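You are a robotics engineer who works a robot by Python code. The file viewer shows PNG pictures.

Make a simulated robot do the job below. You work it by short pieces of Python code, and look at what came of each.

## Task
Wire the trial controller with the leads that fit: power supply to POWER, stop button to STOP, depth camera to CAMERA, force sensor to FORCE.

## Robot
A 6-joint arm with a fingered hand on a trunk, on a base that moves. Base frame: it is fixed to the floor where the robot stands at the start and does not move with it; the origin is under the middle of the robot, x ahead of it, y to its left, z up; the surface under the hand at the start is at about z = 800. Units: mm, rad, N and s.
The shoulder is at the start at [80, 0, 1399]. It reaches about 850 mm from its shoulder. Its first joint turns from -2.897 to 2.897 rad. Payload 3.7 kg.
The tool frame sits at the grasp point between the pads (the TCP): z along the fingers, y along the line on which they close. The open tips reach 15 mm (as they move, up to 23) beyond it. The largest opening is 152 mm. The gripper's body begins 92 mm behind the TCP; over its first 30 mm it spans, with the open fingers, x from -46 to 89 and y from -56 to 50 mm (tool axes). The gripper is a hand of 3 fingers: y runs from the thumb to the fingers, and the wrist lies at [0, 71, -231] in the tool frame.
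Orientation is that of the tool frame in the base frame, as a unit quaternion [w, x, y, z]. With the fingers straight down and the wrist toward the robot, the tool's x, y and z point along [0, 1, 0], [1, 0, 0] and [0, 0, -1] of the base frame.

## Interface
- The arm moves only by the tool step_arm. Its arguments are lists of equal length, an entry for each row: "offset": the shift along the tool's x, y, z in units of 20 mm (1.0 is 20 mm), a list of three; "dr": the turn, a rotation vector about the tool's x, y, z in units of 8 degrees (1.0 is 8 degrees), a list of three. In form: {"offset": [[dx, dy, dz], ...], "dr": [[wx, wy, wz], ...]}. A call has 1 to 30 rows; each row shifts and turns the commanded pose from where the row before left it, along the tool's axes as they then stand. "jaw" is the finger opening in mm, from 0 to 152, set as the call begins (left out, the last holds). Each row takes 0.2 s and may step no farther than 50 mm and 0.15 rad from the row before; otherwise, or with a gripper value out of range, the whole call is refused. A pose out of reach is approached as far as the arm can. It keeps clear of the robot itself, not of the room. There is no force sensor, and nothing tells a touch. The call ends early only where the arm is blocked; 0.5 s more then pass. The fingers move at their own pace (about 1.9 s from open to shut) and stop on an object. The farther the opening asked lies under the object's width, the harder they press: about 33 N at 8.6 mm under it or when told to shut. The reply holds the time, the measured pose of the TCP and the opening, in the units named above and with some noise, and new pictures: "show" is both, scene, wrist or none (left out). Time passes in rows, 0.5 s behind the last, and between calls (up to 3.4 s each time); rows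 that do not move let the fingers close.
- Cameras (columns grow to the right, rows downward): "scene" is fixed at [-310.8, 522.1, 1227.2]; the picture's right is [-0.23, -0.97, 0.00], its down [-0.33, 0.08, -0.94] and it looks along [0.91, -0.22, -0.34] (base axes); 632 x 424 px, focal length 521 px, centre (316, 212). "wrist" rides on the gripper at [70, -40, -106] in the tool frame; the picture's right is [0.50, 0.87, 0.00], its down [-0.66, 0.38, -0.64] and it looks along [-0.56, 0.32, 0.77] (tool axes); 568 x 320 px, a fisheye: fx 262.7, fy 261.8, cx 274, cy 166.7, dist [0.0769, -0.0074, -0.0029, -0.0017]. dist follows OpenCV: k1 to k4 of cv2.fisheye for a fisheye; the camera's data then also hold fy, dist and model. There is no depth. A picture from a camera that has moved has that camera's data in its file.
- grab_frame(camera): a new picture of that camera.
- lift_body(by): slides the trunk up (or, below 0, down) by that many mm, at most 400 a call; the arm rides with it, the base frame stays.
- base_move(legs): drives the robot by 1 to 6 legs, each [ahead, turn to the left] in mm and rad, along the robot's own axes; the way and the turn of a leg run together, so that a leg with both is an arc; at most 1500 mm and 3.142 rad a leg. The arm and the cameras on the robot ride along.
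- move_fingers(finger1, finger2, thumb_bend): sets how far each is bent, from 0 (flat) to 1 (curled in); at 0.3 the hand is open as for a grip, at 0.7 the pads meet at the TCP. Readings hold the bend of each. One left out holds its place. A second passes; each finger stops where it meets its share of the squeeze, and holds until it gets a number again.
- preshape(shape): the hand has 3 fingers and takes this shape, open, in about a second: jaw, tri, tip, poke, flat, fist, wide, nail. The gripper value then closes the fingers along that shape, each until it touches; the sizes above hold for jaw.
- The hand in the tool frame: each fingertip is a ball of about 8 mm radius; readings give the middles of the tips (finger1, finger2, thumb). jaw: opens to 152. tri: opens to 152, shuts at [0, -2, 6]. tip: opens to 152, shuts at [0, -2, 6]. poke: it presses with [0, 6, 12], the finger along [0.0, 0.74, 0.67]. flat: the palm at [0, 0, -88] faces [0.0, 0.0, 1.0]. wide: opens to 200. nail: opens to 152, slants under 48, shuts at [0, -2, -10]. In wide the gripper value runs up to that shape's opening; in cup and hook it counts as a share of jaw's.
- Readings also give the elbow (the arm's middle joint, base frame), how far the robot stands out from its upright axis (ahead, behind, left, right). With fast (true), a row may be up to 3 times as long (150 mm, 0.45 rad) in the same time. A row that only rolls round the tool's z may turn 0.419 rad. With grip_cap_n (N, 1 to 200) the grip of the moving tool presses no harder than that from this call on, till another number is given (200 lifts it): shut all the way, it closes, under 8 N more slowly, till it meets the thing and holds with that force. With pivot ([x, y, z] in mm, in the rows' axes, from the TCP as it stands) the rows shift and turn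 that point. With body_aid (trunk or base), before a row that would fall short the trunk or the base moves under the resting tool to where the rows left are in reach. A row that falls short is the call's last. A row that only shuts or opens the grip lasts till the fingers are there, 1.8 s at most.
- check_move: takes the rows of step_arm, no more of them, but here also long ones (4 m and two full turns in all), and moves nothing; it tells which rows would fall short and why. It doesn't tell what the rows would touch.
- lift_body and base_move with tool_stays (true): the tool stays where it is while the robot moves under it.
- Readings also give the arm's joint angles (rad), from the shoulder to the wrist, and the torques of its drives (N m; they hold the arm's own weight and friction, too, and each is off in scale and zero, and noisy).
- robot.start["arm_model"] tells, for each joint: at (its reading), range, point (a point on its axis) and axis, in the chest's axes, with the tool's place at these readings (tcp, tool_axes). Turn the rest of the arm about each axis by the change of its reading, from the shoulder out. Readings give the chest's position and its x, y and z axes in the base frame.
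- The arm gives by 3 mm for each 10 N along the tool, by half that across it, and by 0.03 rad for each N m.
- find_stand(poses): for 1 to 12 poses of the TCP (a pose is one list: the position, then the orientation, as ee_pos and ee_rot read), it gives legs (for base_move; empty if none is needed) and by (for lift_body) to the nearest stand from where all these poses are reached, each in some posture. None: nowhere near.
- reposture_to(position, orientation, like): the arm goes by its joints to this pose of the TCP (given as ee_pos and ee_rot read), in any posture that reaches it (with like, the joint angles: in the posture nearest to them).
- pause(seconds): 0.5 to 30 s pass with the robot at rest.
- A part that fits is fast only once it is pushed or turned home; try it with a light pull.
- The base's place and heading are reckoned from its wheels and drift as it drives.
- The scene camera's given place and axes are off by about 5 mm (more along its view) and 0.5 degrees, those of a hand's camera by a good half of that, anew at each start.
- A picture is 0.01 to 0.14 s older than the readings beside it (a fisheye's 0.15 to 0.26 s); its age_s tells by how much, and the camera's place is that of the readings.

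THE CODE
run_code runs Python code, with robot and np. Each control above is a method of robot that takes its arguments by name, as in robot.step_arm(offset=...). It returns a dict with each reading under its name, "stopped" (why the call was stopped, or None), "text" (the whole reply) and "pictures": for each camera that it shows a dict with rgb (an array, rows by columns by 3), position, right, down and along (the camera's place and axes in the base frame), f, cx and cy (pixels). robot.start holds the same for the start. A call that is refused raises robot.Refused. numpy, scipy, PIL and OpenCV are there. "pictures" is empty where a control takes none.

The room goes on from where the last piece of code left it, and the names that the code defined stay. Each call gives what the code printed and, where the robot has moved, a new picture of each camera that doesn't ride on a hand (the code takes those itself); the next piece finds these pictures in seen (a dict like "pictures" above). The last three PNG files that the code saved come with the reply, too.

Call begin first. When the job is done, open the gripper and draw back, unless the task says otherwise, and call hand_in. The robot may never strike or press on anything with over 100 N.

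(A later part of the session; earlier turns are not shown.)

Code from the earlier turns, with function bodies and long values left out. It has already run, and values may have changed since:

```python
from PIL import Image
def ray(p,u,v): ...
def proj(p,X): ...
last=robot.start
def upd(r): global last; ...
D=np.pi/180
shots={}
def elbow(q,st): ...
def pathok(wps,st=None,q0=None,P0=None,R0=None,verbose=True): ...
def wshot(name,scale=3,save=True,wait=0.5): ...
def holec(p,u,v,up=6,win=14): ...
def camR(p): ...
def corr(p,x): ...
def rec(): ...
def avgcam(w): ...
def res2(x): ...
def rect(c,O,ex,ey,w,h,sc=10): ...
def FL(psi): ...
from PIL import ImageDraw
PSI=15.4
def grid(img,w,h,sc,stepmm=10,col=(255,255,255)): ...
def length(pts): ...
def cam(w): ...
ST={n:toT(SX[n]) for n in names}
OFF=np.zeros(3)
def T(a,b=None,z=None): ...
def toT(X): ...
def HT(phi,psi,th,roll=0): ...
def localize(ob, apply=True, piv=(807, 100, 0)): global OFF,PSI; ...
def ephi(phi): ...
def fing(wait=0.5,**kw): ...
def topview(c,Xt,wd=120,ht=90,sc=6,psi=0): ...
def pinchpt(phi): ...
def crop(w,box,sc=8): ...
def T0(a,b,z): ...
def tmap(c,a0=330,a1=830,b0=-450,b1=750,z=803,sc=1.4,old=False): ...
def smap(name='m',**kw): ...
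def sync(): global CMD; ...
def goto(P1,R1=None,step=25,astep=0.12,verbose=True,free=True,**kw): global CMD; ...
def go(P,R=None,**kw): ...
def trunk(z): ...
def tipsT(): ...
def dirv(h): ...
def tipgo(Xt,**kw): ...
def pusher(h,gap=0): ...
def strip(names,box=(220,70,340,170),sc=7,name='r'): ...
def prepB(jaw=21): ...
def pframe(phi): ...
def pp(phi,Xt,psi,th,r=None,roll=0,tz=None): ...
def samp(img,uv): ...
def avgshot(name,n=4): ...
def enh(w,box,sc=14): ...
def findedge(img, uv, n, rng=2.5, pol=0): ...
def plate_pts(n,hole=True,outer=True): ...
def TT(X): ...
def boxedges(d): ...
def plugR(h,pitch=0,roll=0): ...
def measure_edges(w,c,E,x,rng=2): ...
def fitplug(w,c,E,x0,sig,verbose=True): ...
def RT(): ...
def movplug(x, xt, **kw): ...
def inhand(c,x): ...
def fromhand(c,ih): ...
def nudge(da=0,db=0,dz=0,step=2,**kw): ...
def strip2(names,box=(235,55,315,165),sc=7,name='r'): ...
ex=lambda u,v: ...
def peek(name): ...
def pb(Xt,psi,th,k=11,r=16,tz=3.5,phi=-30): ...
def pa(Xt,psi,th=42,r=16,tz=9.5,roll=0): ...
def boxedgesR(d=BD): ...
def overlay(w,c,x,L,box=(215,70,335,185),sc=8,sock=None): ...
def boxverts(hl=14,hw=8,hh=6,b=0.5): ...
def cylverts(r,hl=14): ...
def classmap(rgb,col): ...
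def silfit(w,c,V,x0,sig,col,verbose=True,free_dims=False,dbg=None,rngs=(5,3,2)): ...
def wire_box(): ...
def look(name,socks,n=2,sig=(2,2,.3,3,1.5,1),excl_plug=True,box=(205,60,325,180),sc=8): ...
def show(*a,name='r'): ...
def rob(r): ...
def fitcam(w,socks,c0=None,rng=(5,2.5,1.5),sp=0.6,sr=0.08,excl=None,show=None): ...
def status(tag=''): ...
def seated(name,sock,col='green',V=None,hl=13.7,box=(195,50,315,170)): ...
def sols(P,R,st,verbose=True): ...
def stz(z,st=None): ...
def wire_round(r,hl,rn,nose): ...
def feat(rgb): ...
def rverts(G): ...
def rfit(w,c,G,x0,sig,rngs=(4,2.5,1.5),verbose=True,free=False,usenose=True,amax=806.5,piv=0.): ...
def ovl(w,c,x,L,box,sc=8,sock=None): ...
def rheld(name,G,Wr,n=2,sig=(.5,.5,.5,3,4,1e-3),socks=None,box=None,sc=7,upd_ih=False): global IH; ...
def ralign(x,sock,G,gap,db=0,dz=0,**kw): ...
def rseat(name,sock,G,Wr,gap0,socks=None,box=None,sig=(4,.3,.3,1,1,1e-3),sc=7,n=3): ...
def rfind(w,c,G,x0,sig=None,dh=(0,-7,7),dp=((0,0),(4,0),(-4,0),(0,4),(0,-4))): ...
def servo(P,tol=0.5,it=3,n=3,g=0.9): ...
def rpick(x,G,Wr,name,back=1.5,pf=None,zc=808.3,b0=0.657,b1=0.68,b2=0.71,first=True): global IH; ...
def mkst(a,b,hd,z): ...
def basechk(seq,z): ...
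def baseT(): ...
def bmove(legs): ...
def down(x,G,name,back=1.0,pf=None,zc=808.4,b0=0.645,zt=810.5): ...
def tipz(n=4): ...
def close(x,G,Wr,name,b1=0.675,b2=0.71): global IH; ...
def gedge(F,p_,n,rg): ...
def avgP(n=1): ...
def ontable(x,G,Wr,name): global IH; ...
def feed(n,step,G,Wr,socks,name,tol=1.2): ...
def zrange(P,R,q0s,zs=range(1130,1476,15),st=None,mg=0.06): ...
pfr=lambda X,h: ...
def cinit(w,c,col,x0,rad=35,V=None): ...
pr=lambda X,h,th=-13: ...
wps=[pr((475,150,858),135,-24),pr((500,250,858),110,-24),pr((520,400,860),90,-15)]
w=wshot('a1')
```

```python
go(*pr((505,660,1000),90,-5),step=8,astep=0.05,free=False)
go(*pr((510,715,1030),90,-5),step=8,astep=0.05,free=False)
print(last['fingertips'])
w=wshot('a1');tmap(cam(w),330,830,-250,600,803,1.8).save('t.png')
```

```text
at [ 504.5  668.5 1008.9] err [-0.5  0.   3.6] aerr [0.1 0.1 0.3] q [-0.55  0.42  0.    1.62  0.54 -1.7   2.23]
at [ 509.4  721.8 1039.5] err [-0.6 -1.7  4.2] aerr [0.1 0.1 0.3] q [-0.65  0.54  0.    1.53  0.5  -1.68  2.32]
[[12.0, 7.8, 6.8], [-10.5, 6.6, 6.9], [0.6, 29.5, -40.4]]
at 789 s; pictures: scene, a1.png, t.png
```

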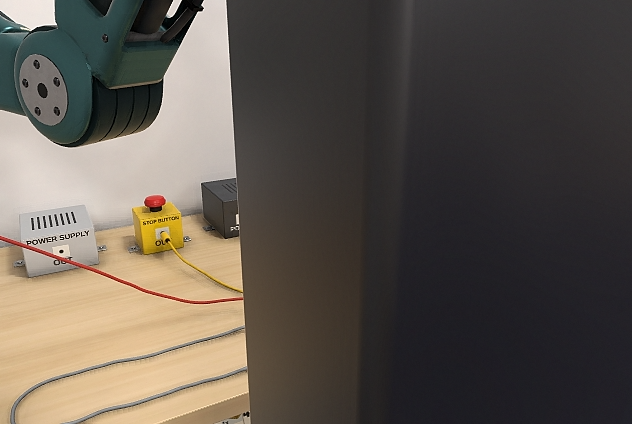

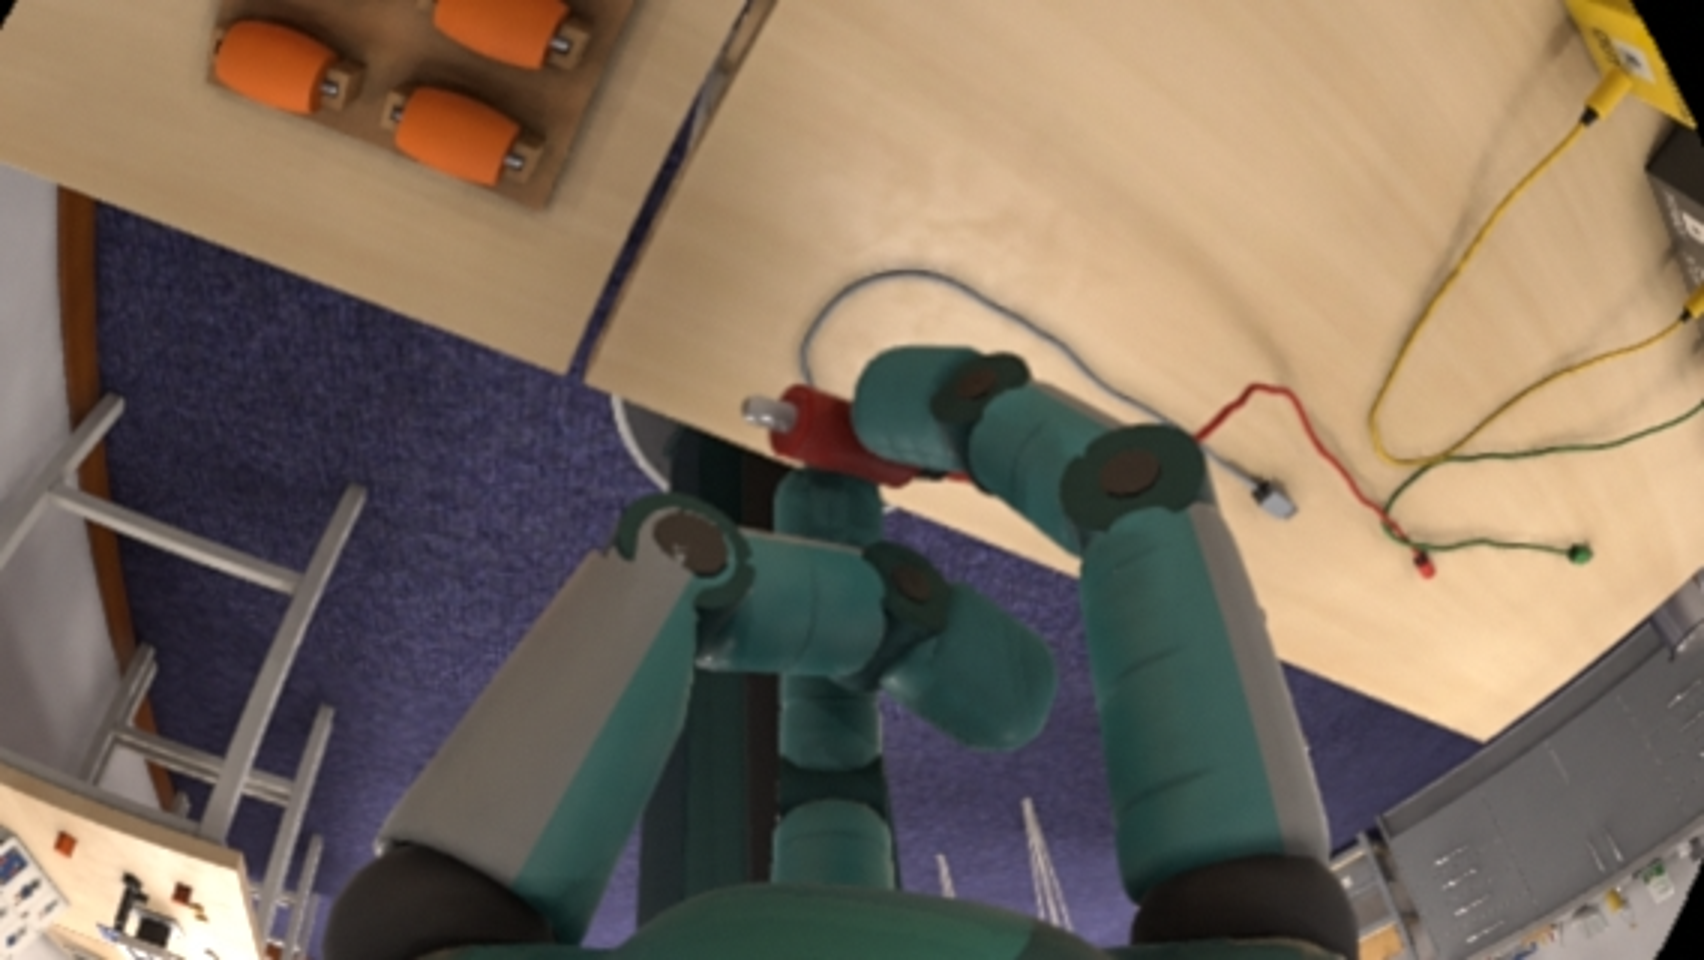

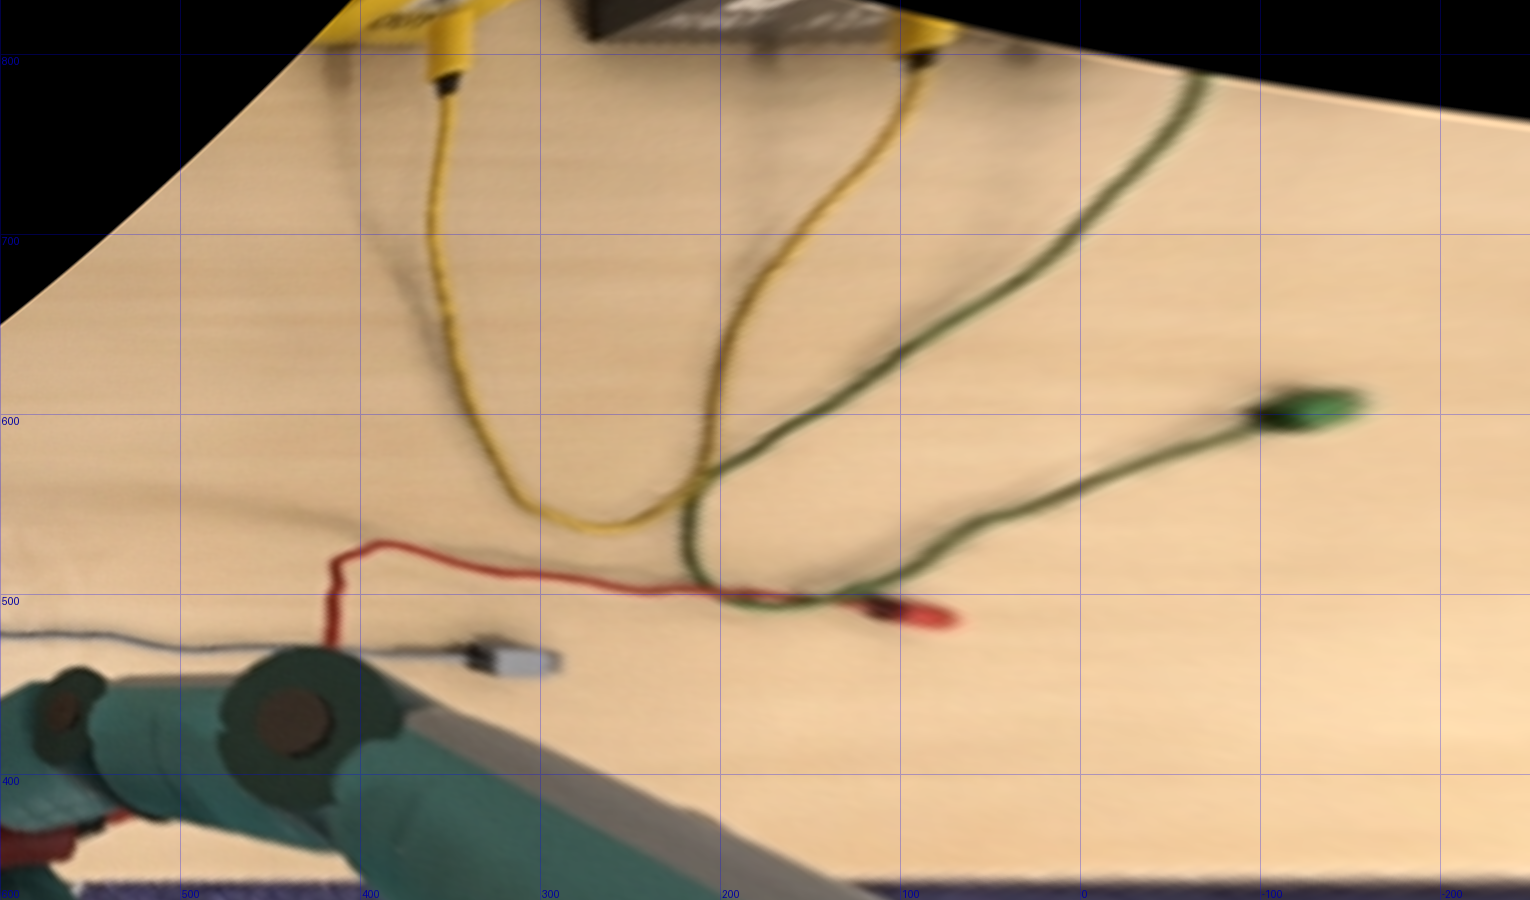

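```python
for rl in (0,-20,20):
    print(rl);pathok([pa((505,745,1090),90,th=5,tz=6,roll=rl/2),pa((500,770,1150),90,th=15,tz=6,roll=rl),pa((500,780,1190),90,th=20,tz=6,roll=rl)])
```

```text
0
  q [-0.64  0.58  0.    1.66  0.64 -1.7   2.42] worst 0.0 margin 0.31 jump 0.04 elbow [ 315.  536. 1186.] min 1181
  q [-0.62  0.62  0.    1.76  0.77 -1.69  2.52] worst 0.0 margin 0.31 jump 0.04 elbow [ 327.  539. 1196.] min 1181
  q [-0.6   0.67  0.    1.81  0.84 -1.69  2.58] worst 0.0 margin 0.31 jump 0.04 elbow [ 339.  542. 1207.] min 1181
-20
  q [-0.69  0.49  0.    1.81  0.52 -1.65  2.36] worst 0.0 margin 0.32 jump 0.08 elbow [ 289.  532. 1169.] min 1169
  q [-0.72  0.47  0.    2.02  0.55 -1.59  2.34] worst 0.0 margin 0.32 jump 0.08 elbow [ 280.  532. 1164.] min 1164
  q [-0.7   0.53  0.    2.05  0.63 -1.62  2.38] worst 0.0 margin 0.32 jump 0.08 elbow [ 297.  539. 1176.] min 1164
20
  q [-0.59  0.66  0.    1.47  0.75 -1.73  2.46] worst 0.0 margin 0.28 jump 0.06 elbow [ 339.  539. 1206.] min 1186
  q [-0.54  0.76  0.    1.42  0.97 -1.71  2.63] worst 0.0 margin 0.28 jump 0.06 elbow [ 365.  538. 1229.] min 1186
  q [-0.53  0.78  0.    1.49  1.02 -1.69  2.71] worst 0.0 margin 0.28 jump 0.06 elbow [ 371.  539. 1236.] min 1186
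at 789 s; pictures: none, as the robot has not moved
```

```python
go(*pa((505,745,1090),90,th=5,tz=6),step=8,astep=0.05,free=False)
w=wshot('a0',save=False);i0=tmap(cam(w),400,650,-150,450,803,2.5)
go(*pa((500,765,1150),90,th=10,tz=6),step=8,astep=0.05,free=False)
print(last['fingertips'])
w=wshot('a1');i1=tmap(cam(w),400,650,-150,450,803,2.5)
Image.fromarray(np.vstack([np.array(i0),np.array(i1)])).save('t.png')
```

```text
at [ 505.1  751.2 1099.3] err [ 0.1 -1.3  2.6] aerr [0.2 0.2 0.2] q [-0.64  0.58  0.    1.67  0.64 -1.71  2.42]
at [ 498.5  771.9 1160.3] err [-1.5  0.1  3. ] aerr [0.2 0.2 0.1] q [-0.64  0.66  0.    1.75  0.71 -1.76  2.54]
[[12.0, 7.8, 6.8], [-10.4, 5.6, 5.6], [0.6, 29.5, -40.4]]
at 795 s; pictures: scene, a1.png, t.png
```

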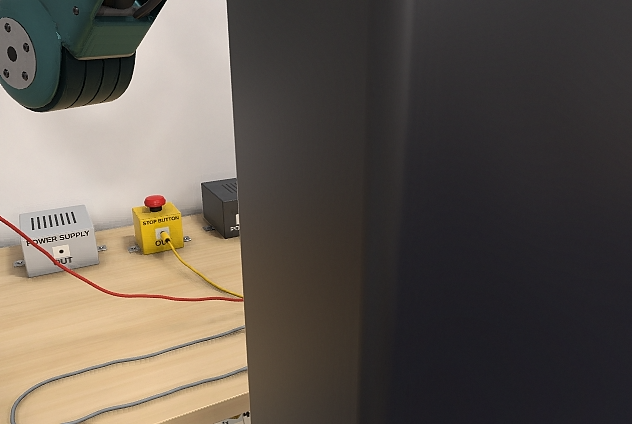

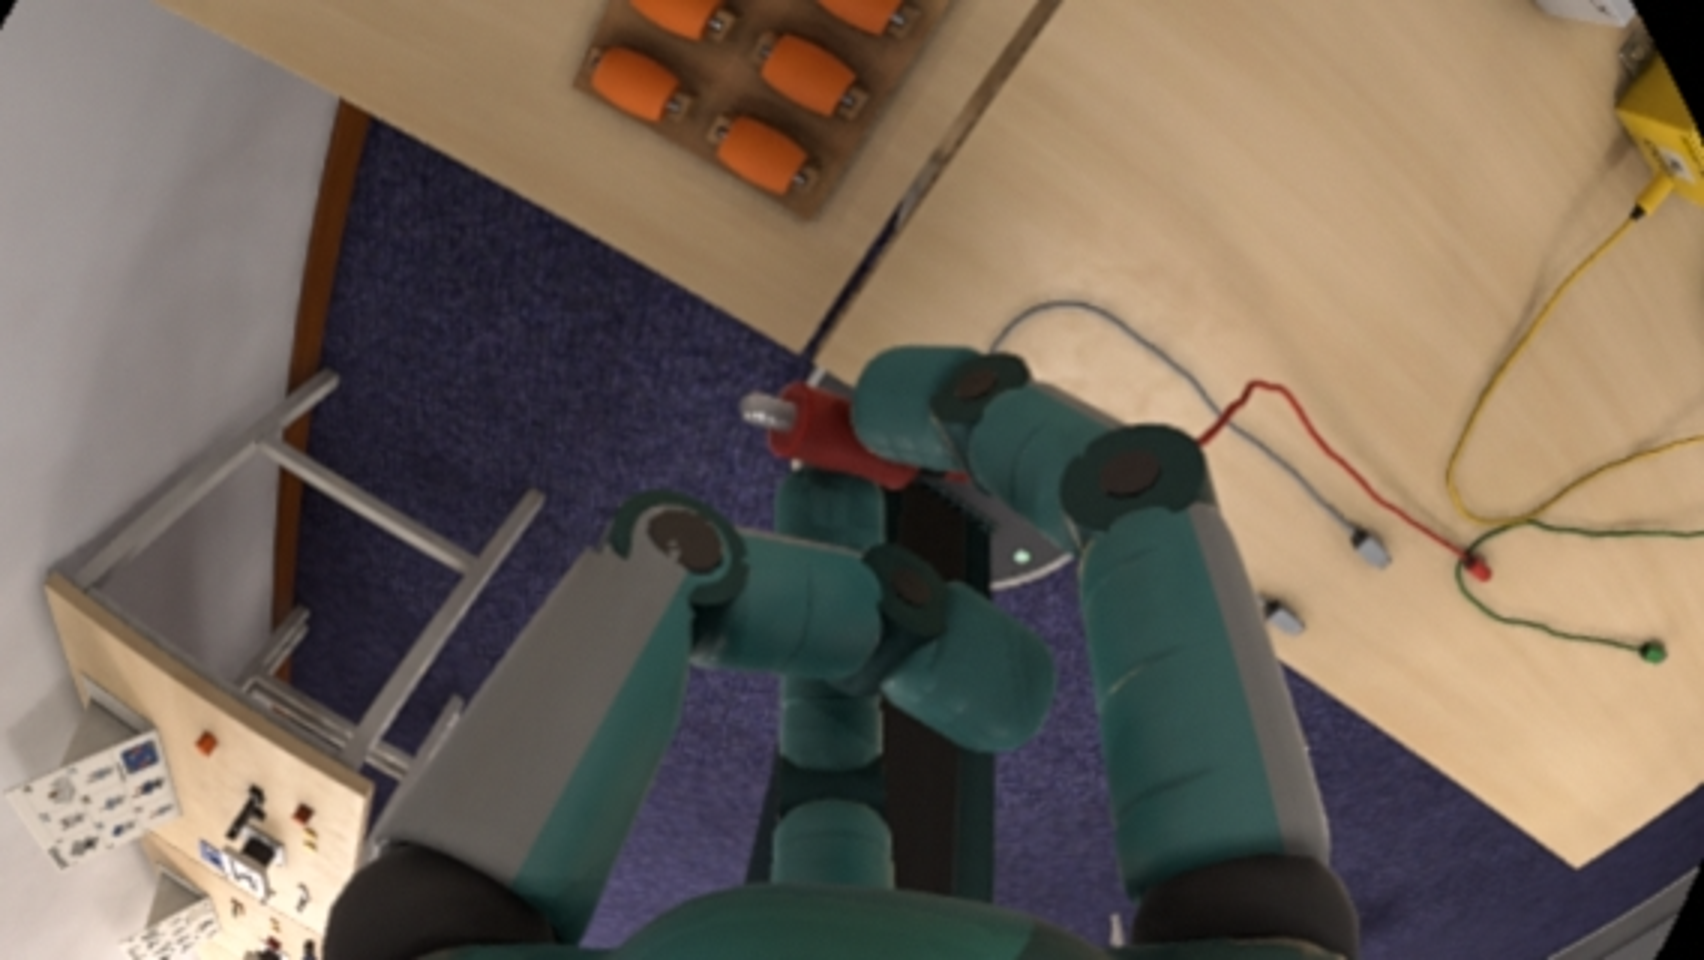

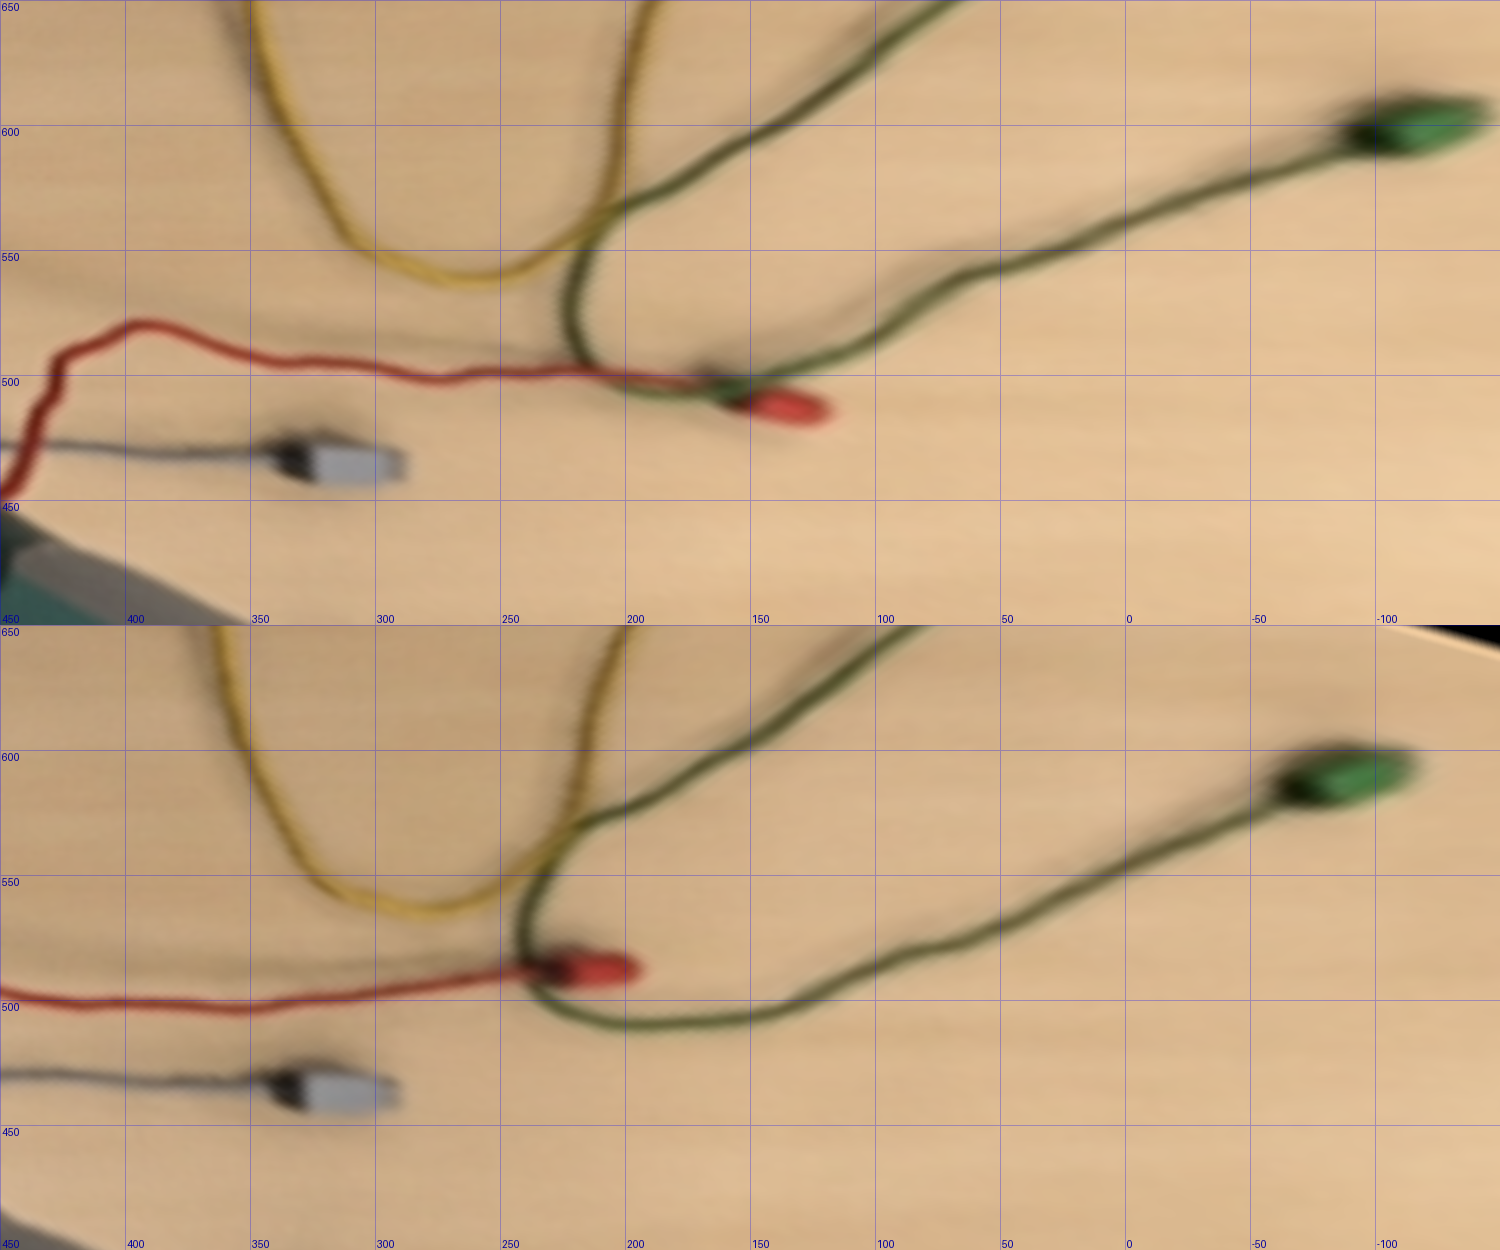

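```python
go(*pa((560,740,1060),80,th=3,tz=6),step=10,astep=0.05,free=False)
trunk(1390)
go(*pa((620,715,950),65,th=-5,tz=6),step=10,astep=0.05,free=False)
trunk(1290)
pathok([pr((635,690,860),55,-10),pr((630,675,812),52)])
w=wshot('a1');print(last['fingertips'])
```

```text
at [ 561.4  746.8 1069. ] err [ 0.  -0.7  2.6] aerr [0.4 0.1 0. ] q [-0.59  0.64  0.    1.43  0.55 -1.52  2.42]
trunk 1390.1 None elbow [ 354.  547. 1158.]
at [623.8 722.2 954.6] err [ 0.2 -0.5 -0.7] aerr [-0.2 -0.2  0.2] q [-0.56  0.8   0.    0.94  0.36 -1.25  2.48]
trunk 1290.8 None elbow [ 388.  556. 1103.]
  q [-0.54  0.88  0.    0.83  0.24 -1.25  2.64] worst 0.0 margin 0.36 jump 0.08 elbow [ 389.  550. 1102.] min 1097
  q [-0.53  0.91  0.    0.59  0.22 -1.08  2.65] worst 0.1 margin 0.35 jump 0.1 elbow [ 395.  550. 1110.] min 1097
[[9.7, 6.5, 5.5], [-9.7, 5.8, 6.2], [0.3, 28.9, -42.5]]
at 807 s; pictures: scene, a1.png
```

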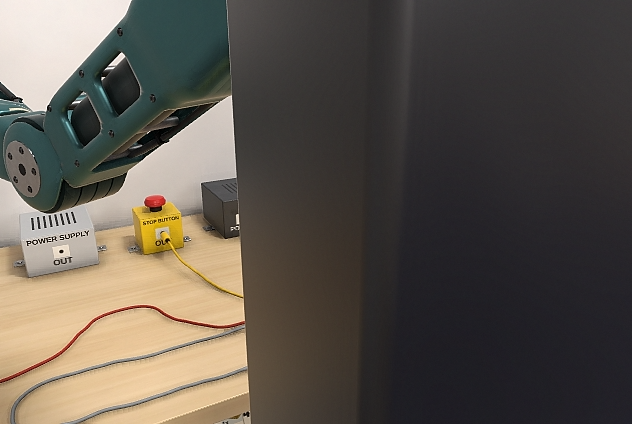

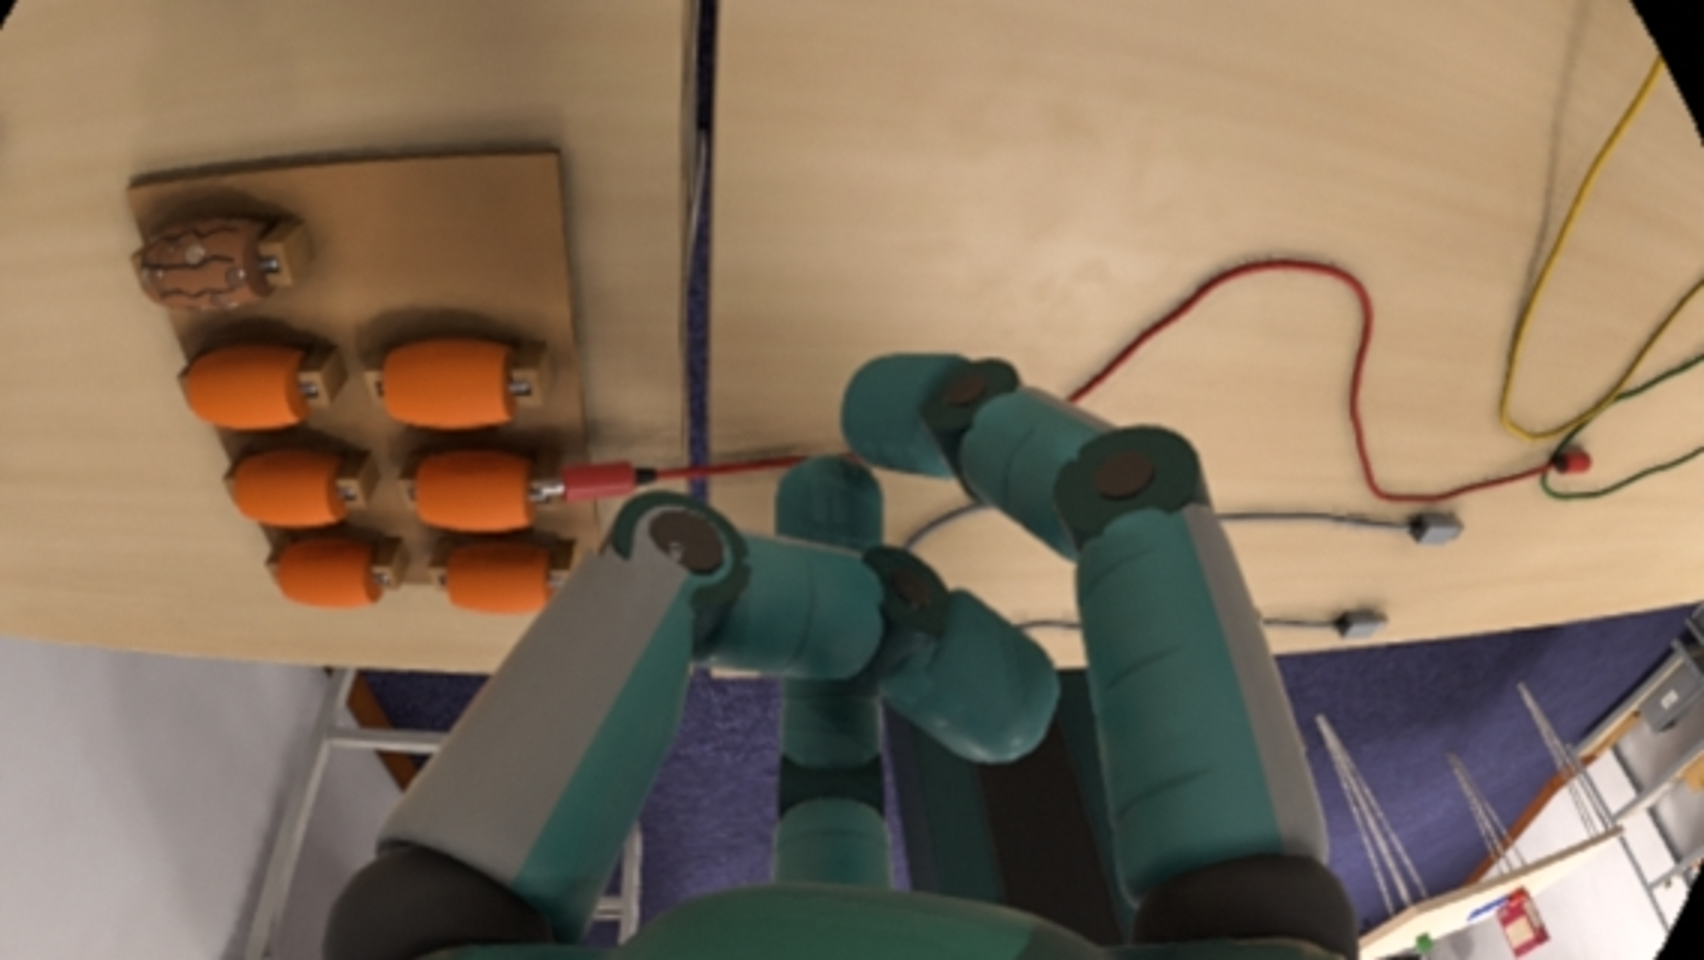

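```python
a_=shots['a1'];fing(finger1=0.45,finger2=0.45,wait=0)
go(*pa((600,700,1000),75,th=0,tz=6))
w=avgshot('n1',3)
i0=tmap(cam(shots['a0']),330,700,650,1000,812,2.2);i1=tmap(cam(w),330,700,650,1000,812,2.2)
Image.fromarray(np.hstack([np.array(i0),np.array(i1)])).save('t.png')
Image.fromarray(w['rgb']).resize((1704,960),Image.BICUBIC).save('a.png')
```

```text
bend [0.45, 0.46, 1.0] tips [[48.0, 28.1, 6.2], [-48.0, 27.0, 6.2], [-0.2, 28.7, -40.1]] r [55.62 55.07 28.7 ]
at [ 599.9  706.  1006.1] err [-2.2 -1.8  0.1] aerr [0.2 0.  0.2] q [-0.51  0.84  0.    1.45  0.52 -1.76  2.53]
at 810 s; pictures: scene, t.png, a.png
```

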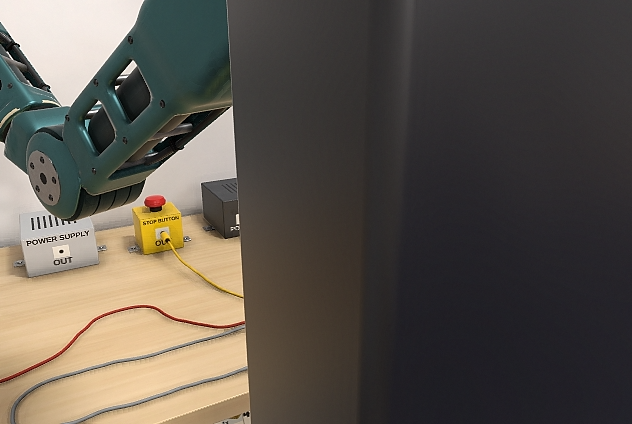

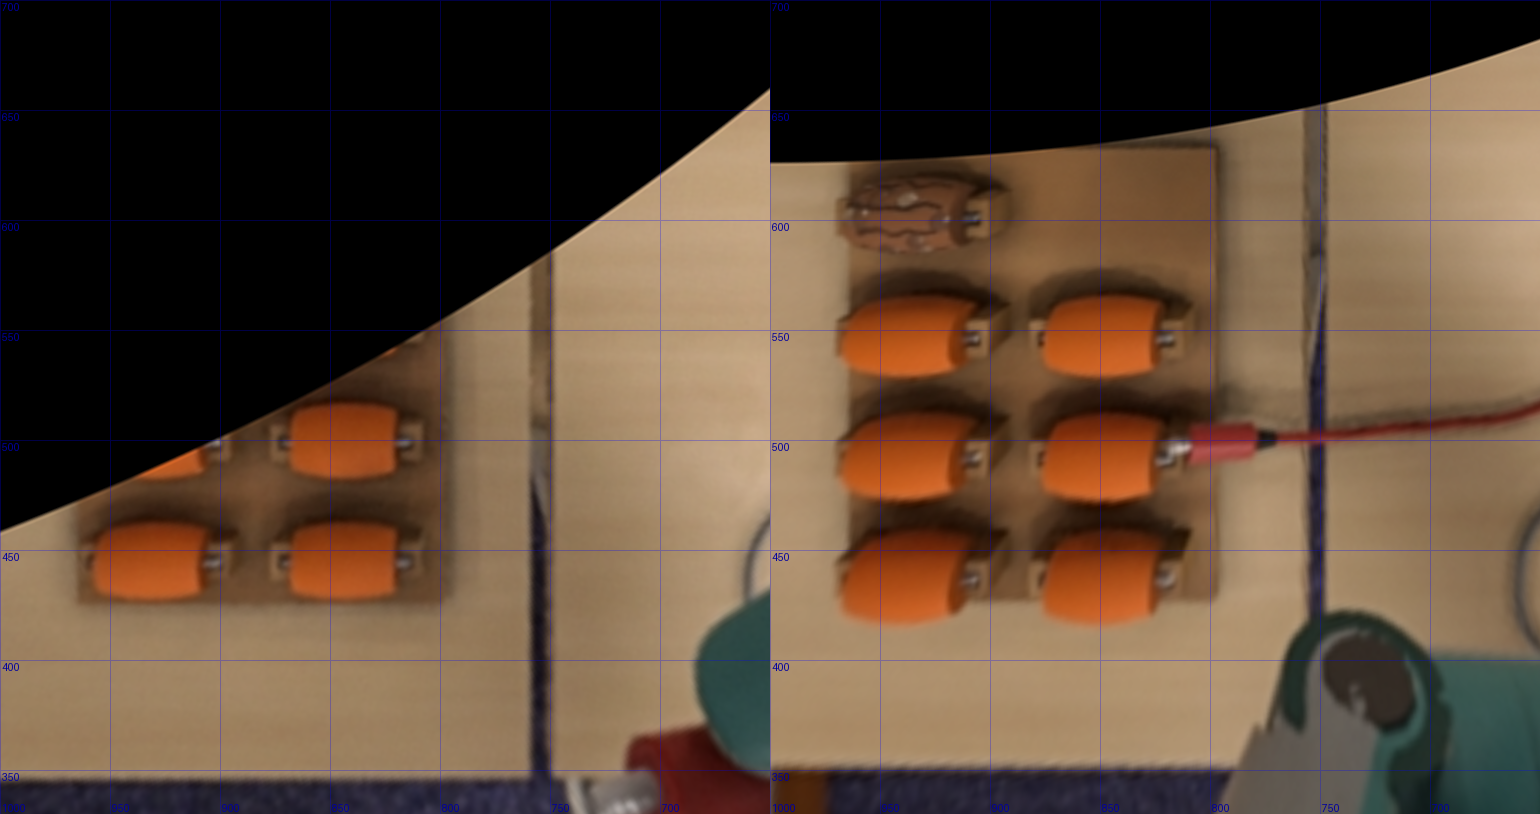

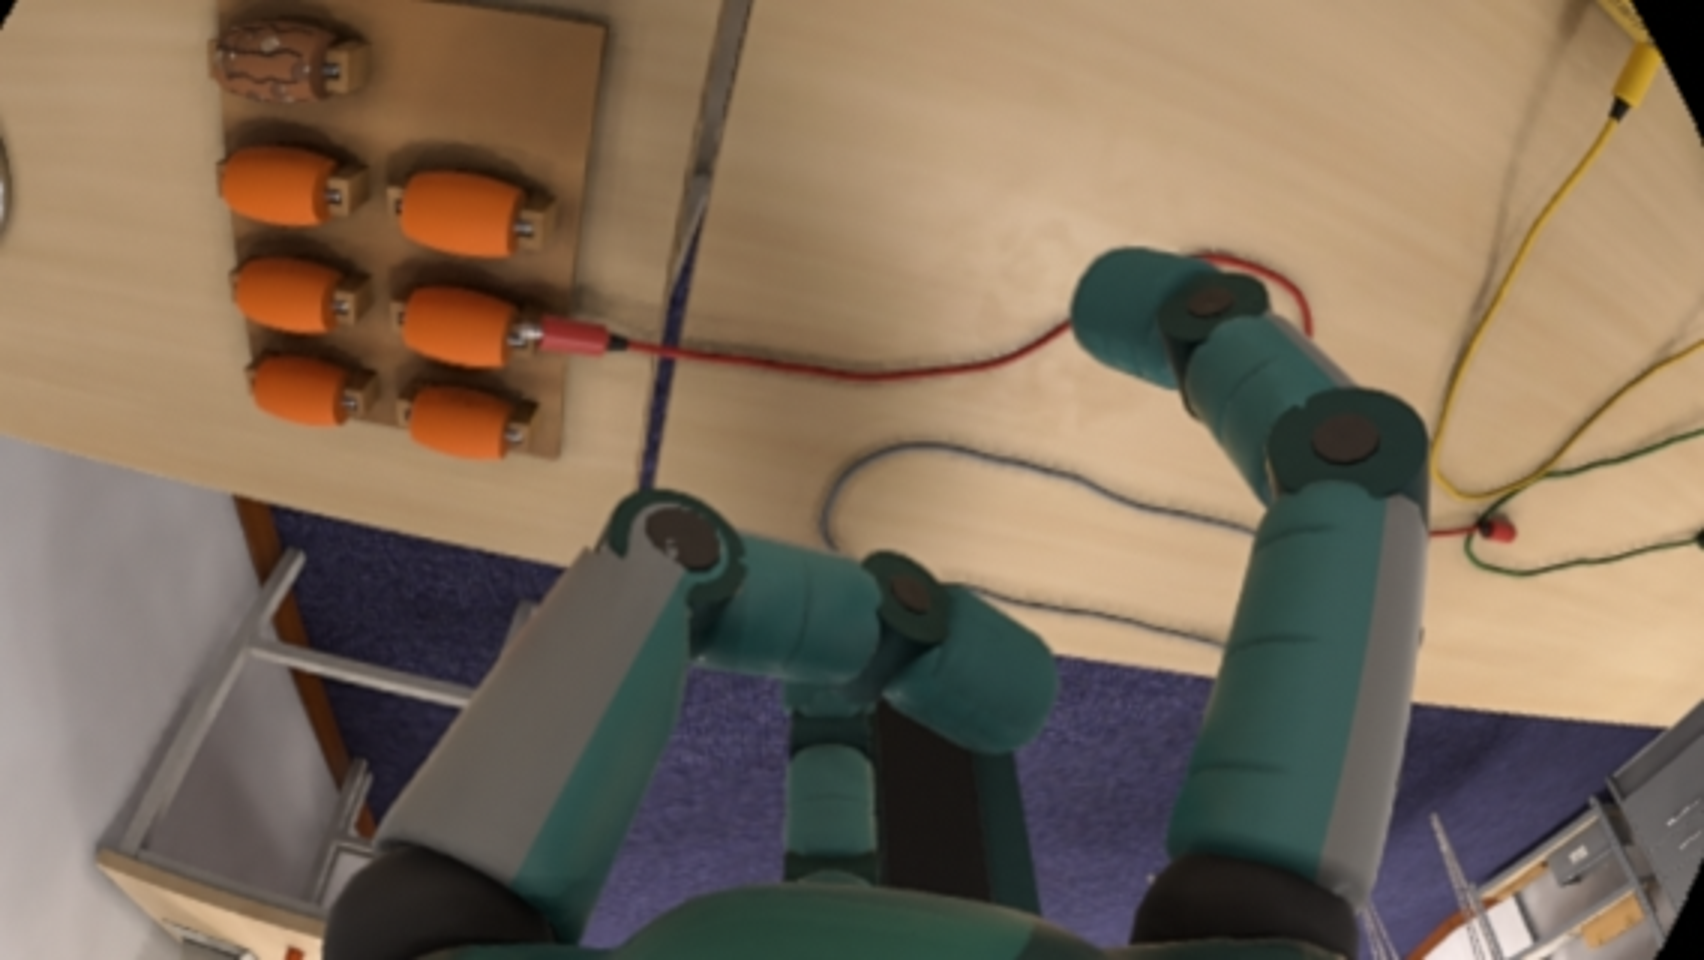

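```python
go(*pa((620,600,980),55,th=30))
print(baseT())
basechk([(56,420,-3),(12,420,-3),(12,420,-90),(12,610,-90),(12,610,0),(52,610,0)],1290)
st3=mkst(52,610,0,1290)
for z in (1200,1240,1280):
    print(z);sols(*pa((497,785,820),92),stz(z,st3));sols(*pa((785,575,839),0,roll=20),stz(z,st3))
```

```text
at [619.4 602.1 992.7] err [-1.8  0.3  0.5] aerr [ 0.   0.1 -0.2] q [-0.16  0.44  0.    1.92  0.8  -1.38  2.57]
[ 56.33 419.76  -3.09]
(12, 420, -3) [-0.15  0.54  0.    1.73  0.82 -1.32  2.5 ] worst 0.0 margin 0.42 elbow [ 296.  436. 1015.] 995
(12, 420, -90) [-1.8   0.79  0.    1.22  0.8  -1.06  2.39] worst 0.1 margin 0.48 elbow [ 273.  401. 1076.] 1015
(12, 610, -90) [-1.43  0.77  0.    1.28  1.03 -1.34  2.19] worst 0.0 margin 0.62 elbow [ 272.  493. 1069.] 1065
(12, 610, 0) [ 0.34  0.6   0.    1.61  1.13 -1.57  2.26] worst 0.1 margin 0.43 elbow [ 301.  535. 1028.] 1026
(52, 610, 0) [ 0.38  0.51  0.    1.79  1.16 -1.63  2.33] worst 0.0 margin 0.37 elbow [ 315.  538. 1009.] 1009
1200
     [ 0.09  0.26  0.    1.74  1.49 -1.74  1.99] elbow [253. 600. 879.]
     [ 0.18  0.5   0.    1.4  -2.66  0.51 -0.11] elbow [323. 575. 917.]
1240
     [ 0.09  0.23  0.    1.62  1.47 -1.73  1.84] elbow [244. 600. 916.]
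     [ 0.18  0.48  0.    1.27  0.64 -0.39  2.86] elbow [318. 576. 954.]
     [ 0.18  0.48  0.    1.27 -2.51  0.39 -0.28] elbow [318. 576. 954.]
1280
     [ 0.09  0.22  0.    1.49  1.45 -1.71  1.69] elbow [241. 600. 955.]
     [ 0.18  0.49  0.    1.11  0.96 -0.28  2.52] elbow [319. 576. 995.]
     [ 0.18  0.49  0.    1.11 -2.18  0.28 -0.62] elbow [319. 576. 995.]
at 812 s; pictures: scene
```

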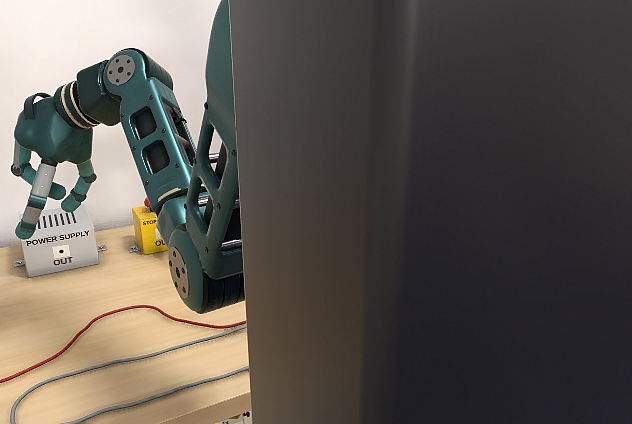

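```python
def shift(btarget,atarget=50,turn=-90):
    b=baseT();r=bmove([[10-b[0],0],[0,(turn-b[2])*D]])
    if r['stopped']: return
    b=baseT();r=bmove([[(btarget-b[1])/np.sin(b[2]*D),0]])
    if r['stopped']: return
    b=baseT();r=bmove([[0,(-b[2]+(1.5 if turn<0 else -1.5))*D]])
    if r['stopped']: return
    b=baseT();r=bmove([[atarget-b[0],0]])
shift(625,46)
fing(finger1=0.55,finger2=0.55,wait=0)
go(*pa((720,560,885),8,roll=22));w1=avgshot('l1',4)
go(*pa((725,370,890),0,roll=10));w2=avgshot('l2',4)
def locview(names):
    ims=[]
    for k in names:
        w=shots[k];im=Image.fromarray(w['rgb']).crop((100,0,340,200)).resize((600,500),Image.BICUBIC);d=ImageDraw.Draw(im)
        for n in ST:
            if (T(ST[n])-cam(w)['position'])@cam(w)['along']<0: continue
            u,v=(proj(cam(w),T(ST[n]))+.5-[100,0])*2.5;d.ellipse([u-3,v-3,u+3,v+3],outline=(255,0,0));d.text((u+4,v),n,fill=(255,0,0))
        ims.append(np.array(im))
    Image.fromarray(np.hstack(ims)).save('r.png')
go(*pa((700,520,900),15,roll=10));w3=avgshot('l3',4)
locview(['l1','l2','l3'])
```

```text
stopped None base [ 10.  425.3 -88.5] tcp [615.8 618.2 991.4] q [-1.79  0.8   0.    1.2   0.81 -1.06  2.38] trunk 1291.4
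stopped None base [  6.1 626.9 -88.5] tcp [616.6 620.8 992.4] q [-1.4   0.78  0.    1.24  1.05 -1.35  2.17] trunk 1290.5
stopped None base [  4.8 628.5  -0.1] tcp [615.5 604.4 992.5] q [ 0.37  0.62  0.    1.57  1.14 -1.58  2.24] trunk 1290.5
stopped None base [ 47.9 629.8  -0.2] tcp [614.5 604.2 993.2] q [ 0.4   0.52  0.    1.76  1.17 -1.64  2.31] trunk 1291.8
bend [0.55, 0.55, 1.0] tips [[32.0, 18.8, 5.6], [-31.9, 18.3, 5.7], [0.5, 30.3, -39.8]] r [37.11 36.78 30.3 ]
at [720.1 554.7 893.9] err [-0.1 -0.6 -2.6] aerr [-0.2  0.2  0.1] q [ 0.35  0.38  0.    1.41  1.02 -0.65  2.53]
at [725.1 368.3 902.6] err [0.5 0.4 0.4] aerr [0.2 0.1 0.1] q [ 0.62  0.59  0.    1.1   1.2  -0.7   2.12]
at [699.  518.1 910.9] err [-1.2  0.3 -1.3] aerr [-0.6 -0.1 -0.5] q [ 0.44  0.38  0.    1.5   1.07 -0.84  2.3 ]
at 854 s; pictures: scene, r.png
```

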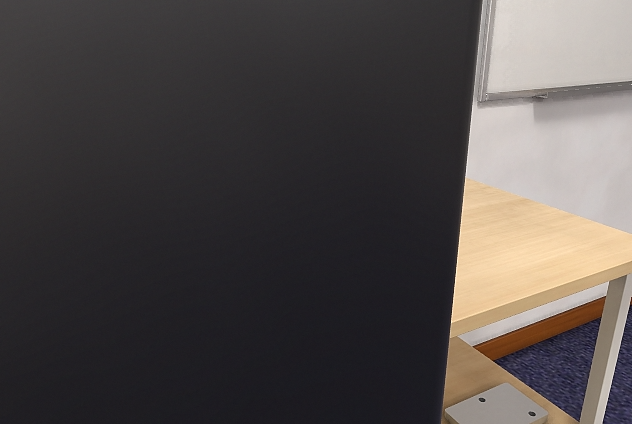

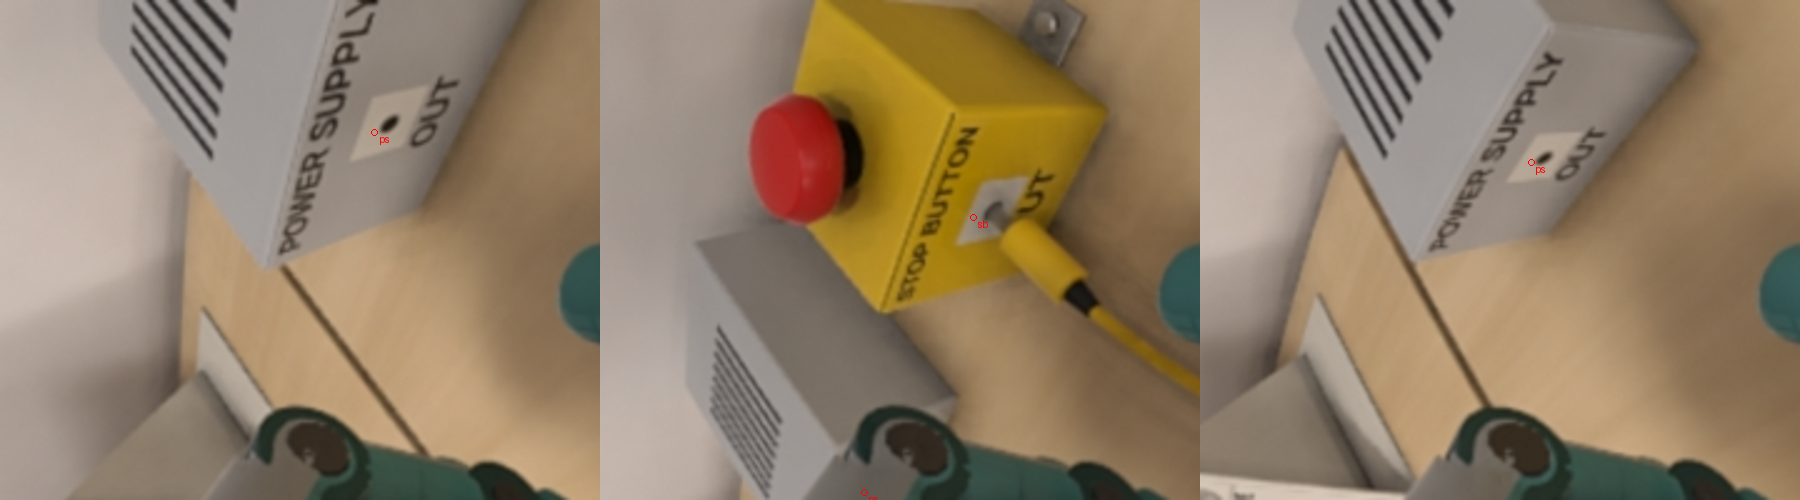

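```python
ob=[]
for k,n,u,v in[('l1','ps',255.5,49),('l3','ps',236.8,62.8)]:
    h_=holec(shots[k],u,v,win=6);print(k,n,h_)
    if h_: ob.append((k,n)+h_)
ob.append(('l2','sb',256.9,83.9))
s=localize(ob);print(PSI,OFF,baseT());sync()
def chk(ob):
    for k,n,u,v in ob:
        o,d=ray(cam(shots[k]),u,v);o=toT(o);d=RT().T@d;print(k,n,(o+d*(807.4-o[0])/d[0]-ST[n]).round(2))
chk(ob)
go(*pa((600,640,930),55));go(*pa((560,760,905),85));w1=avgshot('v1',3)
go(*pa((500,765,880),92));w2=avgshot('v2',3)
Image.fromarray(np.vstack([crop(w1,(180,60,400,220),5),crop(w2,(180,60,400,220),5)])).save('r.png')
```

```text
l1 ps (np.float64(255.38423988842396), np.float64(49.17677824267783))
l3 ps (np.float64(237.15865724381624), np.float64(62.90718492343933))
drift [-7.06 -9.47 -0.59] view [-0.06 -0.01 -0.01  0.   -0.01 -0.   -0.19  0.11  0.02 -0.01 -0.02 -0.01  0.27 -0.06  0.02  0.01  0.03  0.01] res [-0.07 -0.01  0.35 -0.07 -0.22  0.13]
14.64980025810231 [-13.71   4.27   0.  ] [ 51.75 629.3    0.36]
l1 ps [ 0.1   0.24 -0.33]
l3 ps [0.1 0.2 0.6]
l2 sb [ 0.1  -0.11 -0.54]
at [600.  640.3 942.7] err [0.2 0.6 0.3] aerr [0.4 0.1 0.1] q [ 0.43  0.31  0.    1.74  1.36 -1.47  2.08]
at [559.2 759.9 918.7] err [-0.8  0.3  1.3] aerr [ 0.1 -0.3  0.1] q [ 0.18  0.38  0.    1.53  1.47 -1.7   1.9 ]
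at [500.1 763.9 894.2] err [ 0.  -0.7  1.8] aerr [ 0.2 -0.   0.2] q [ 0.19  0.27  0.    1.6   1.51 -1.83  1.85]
at 859 s; pictures: scene, r.png
```

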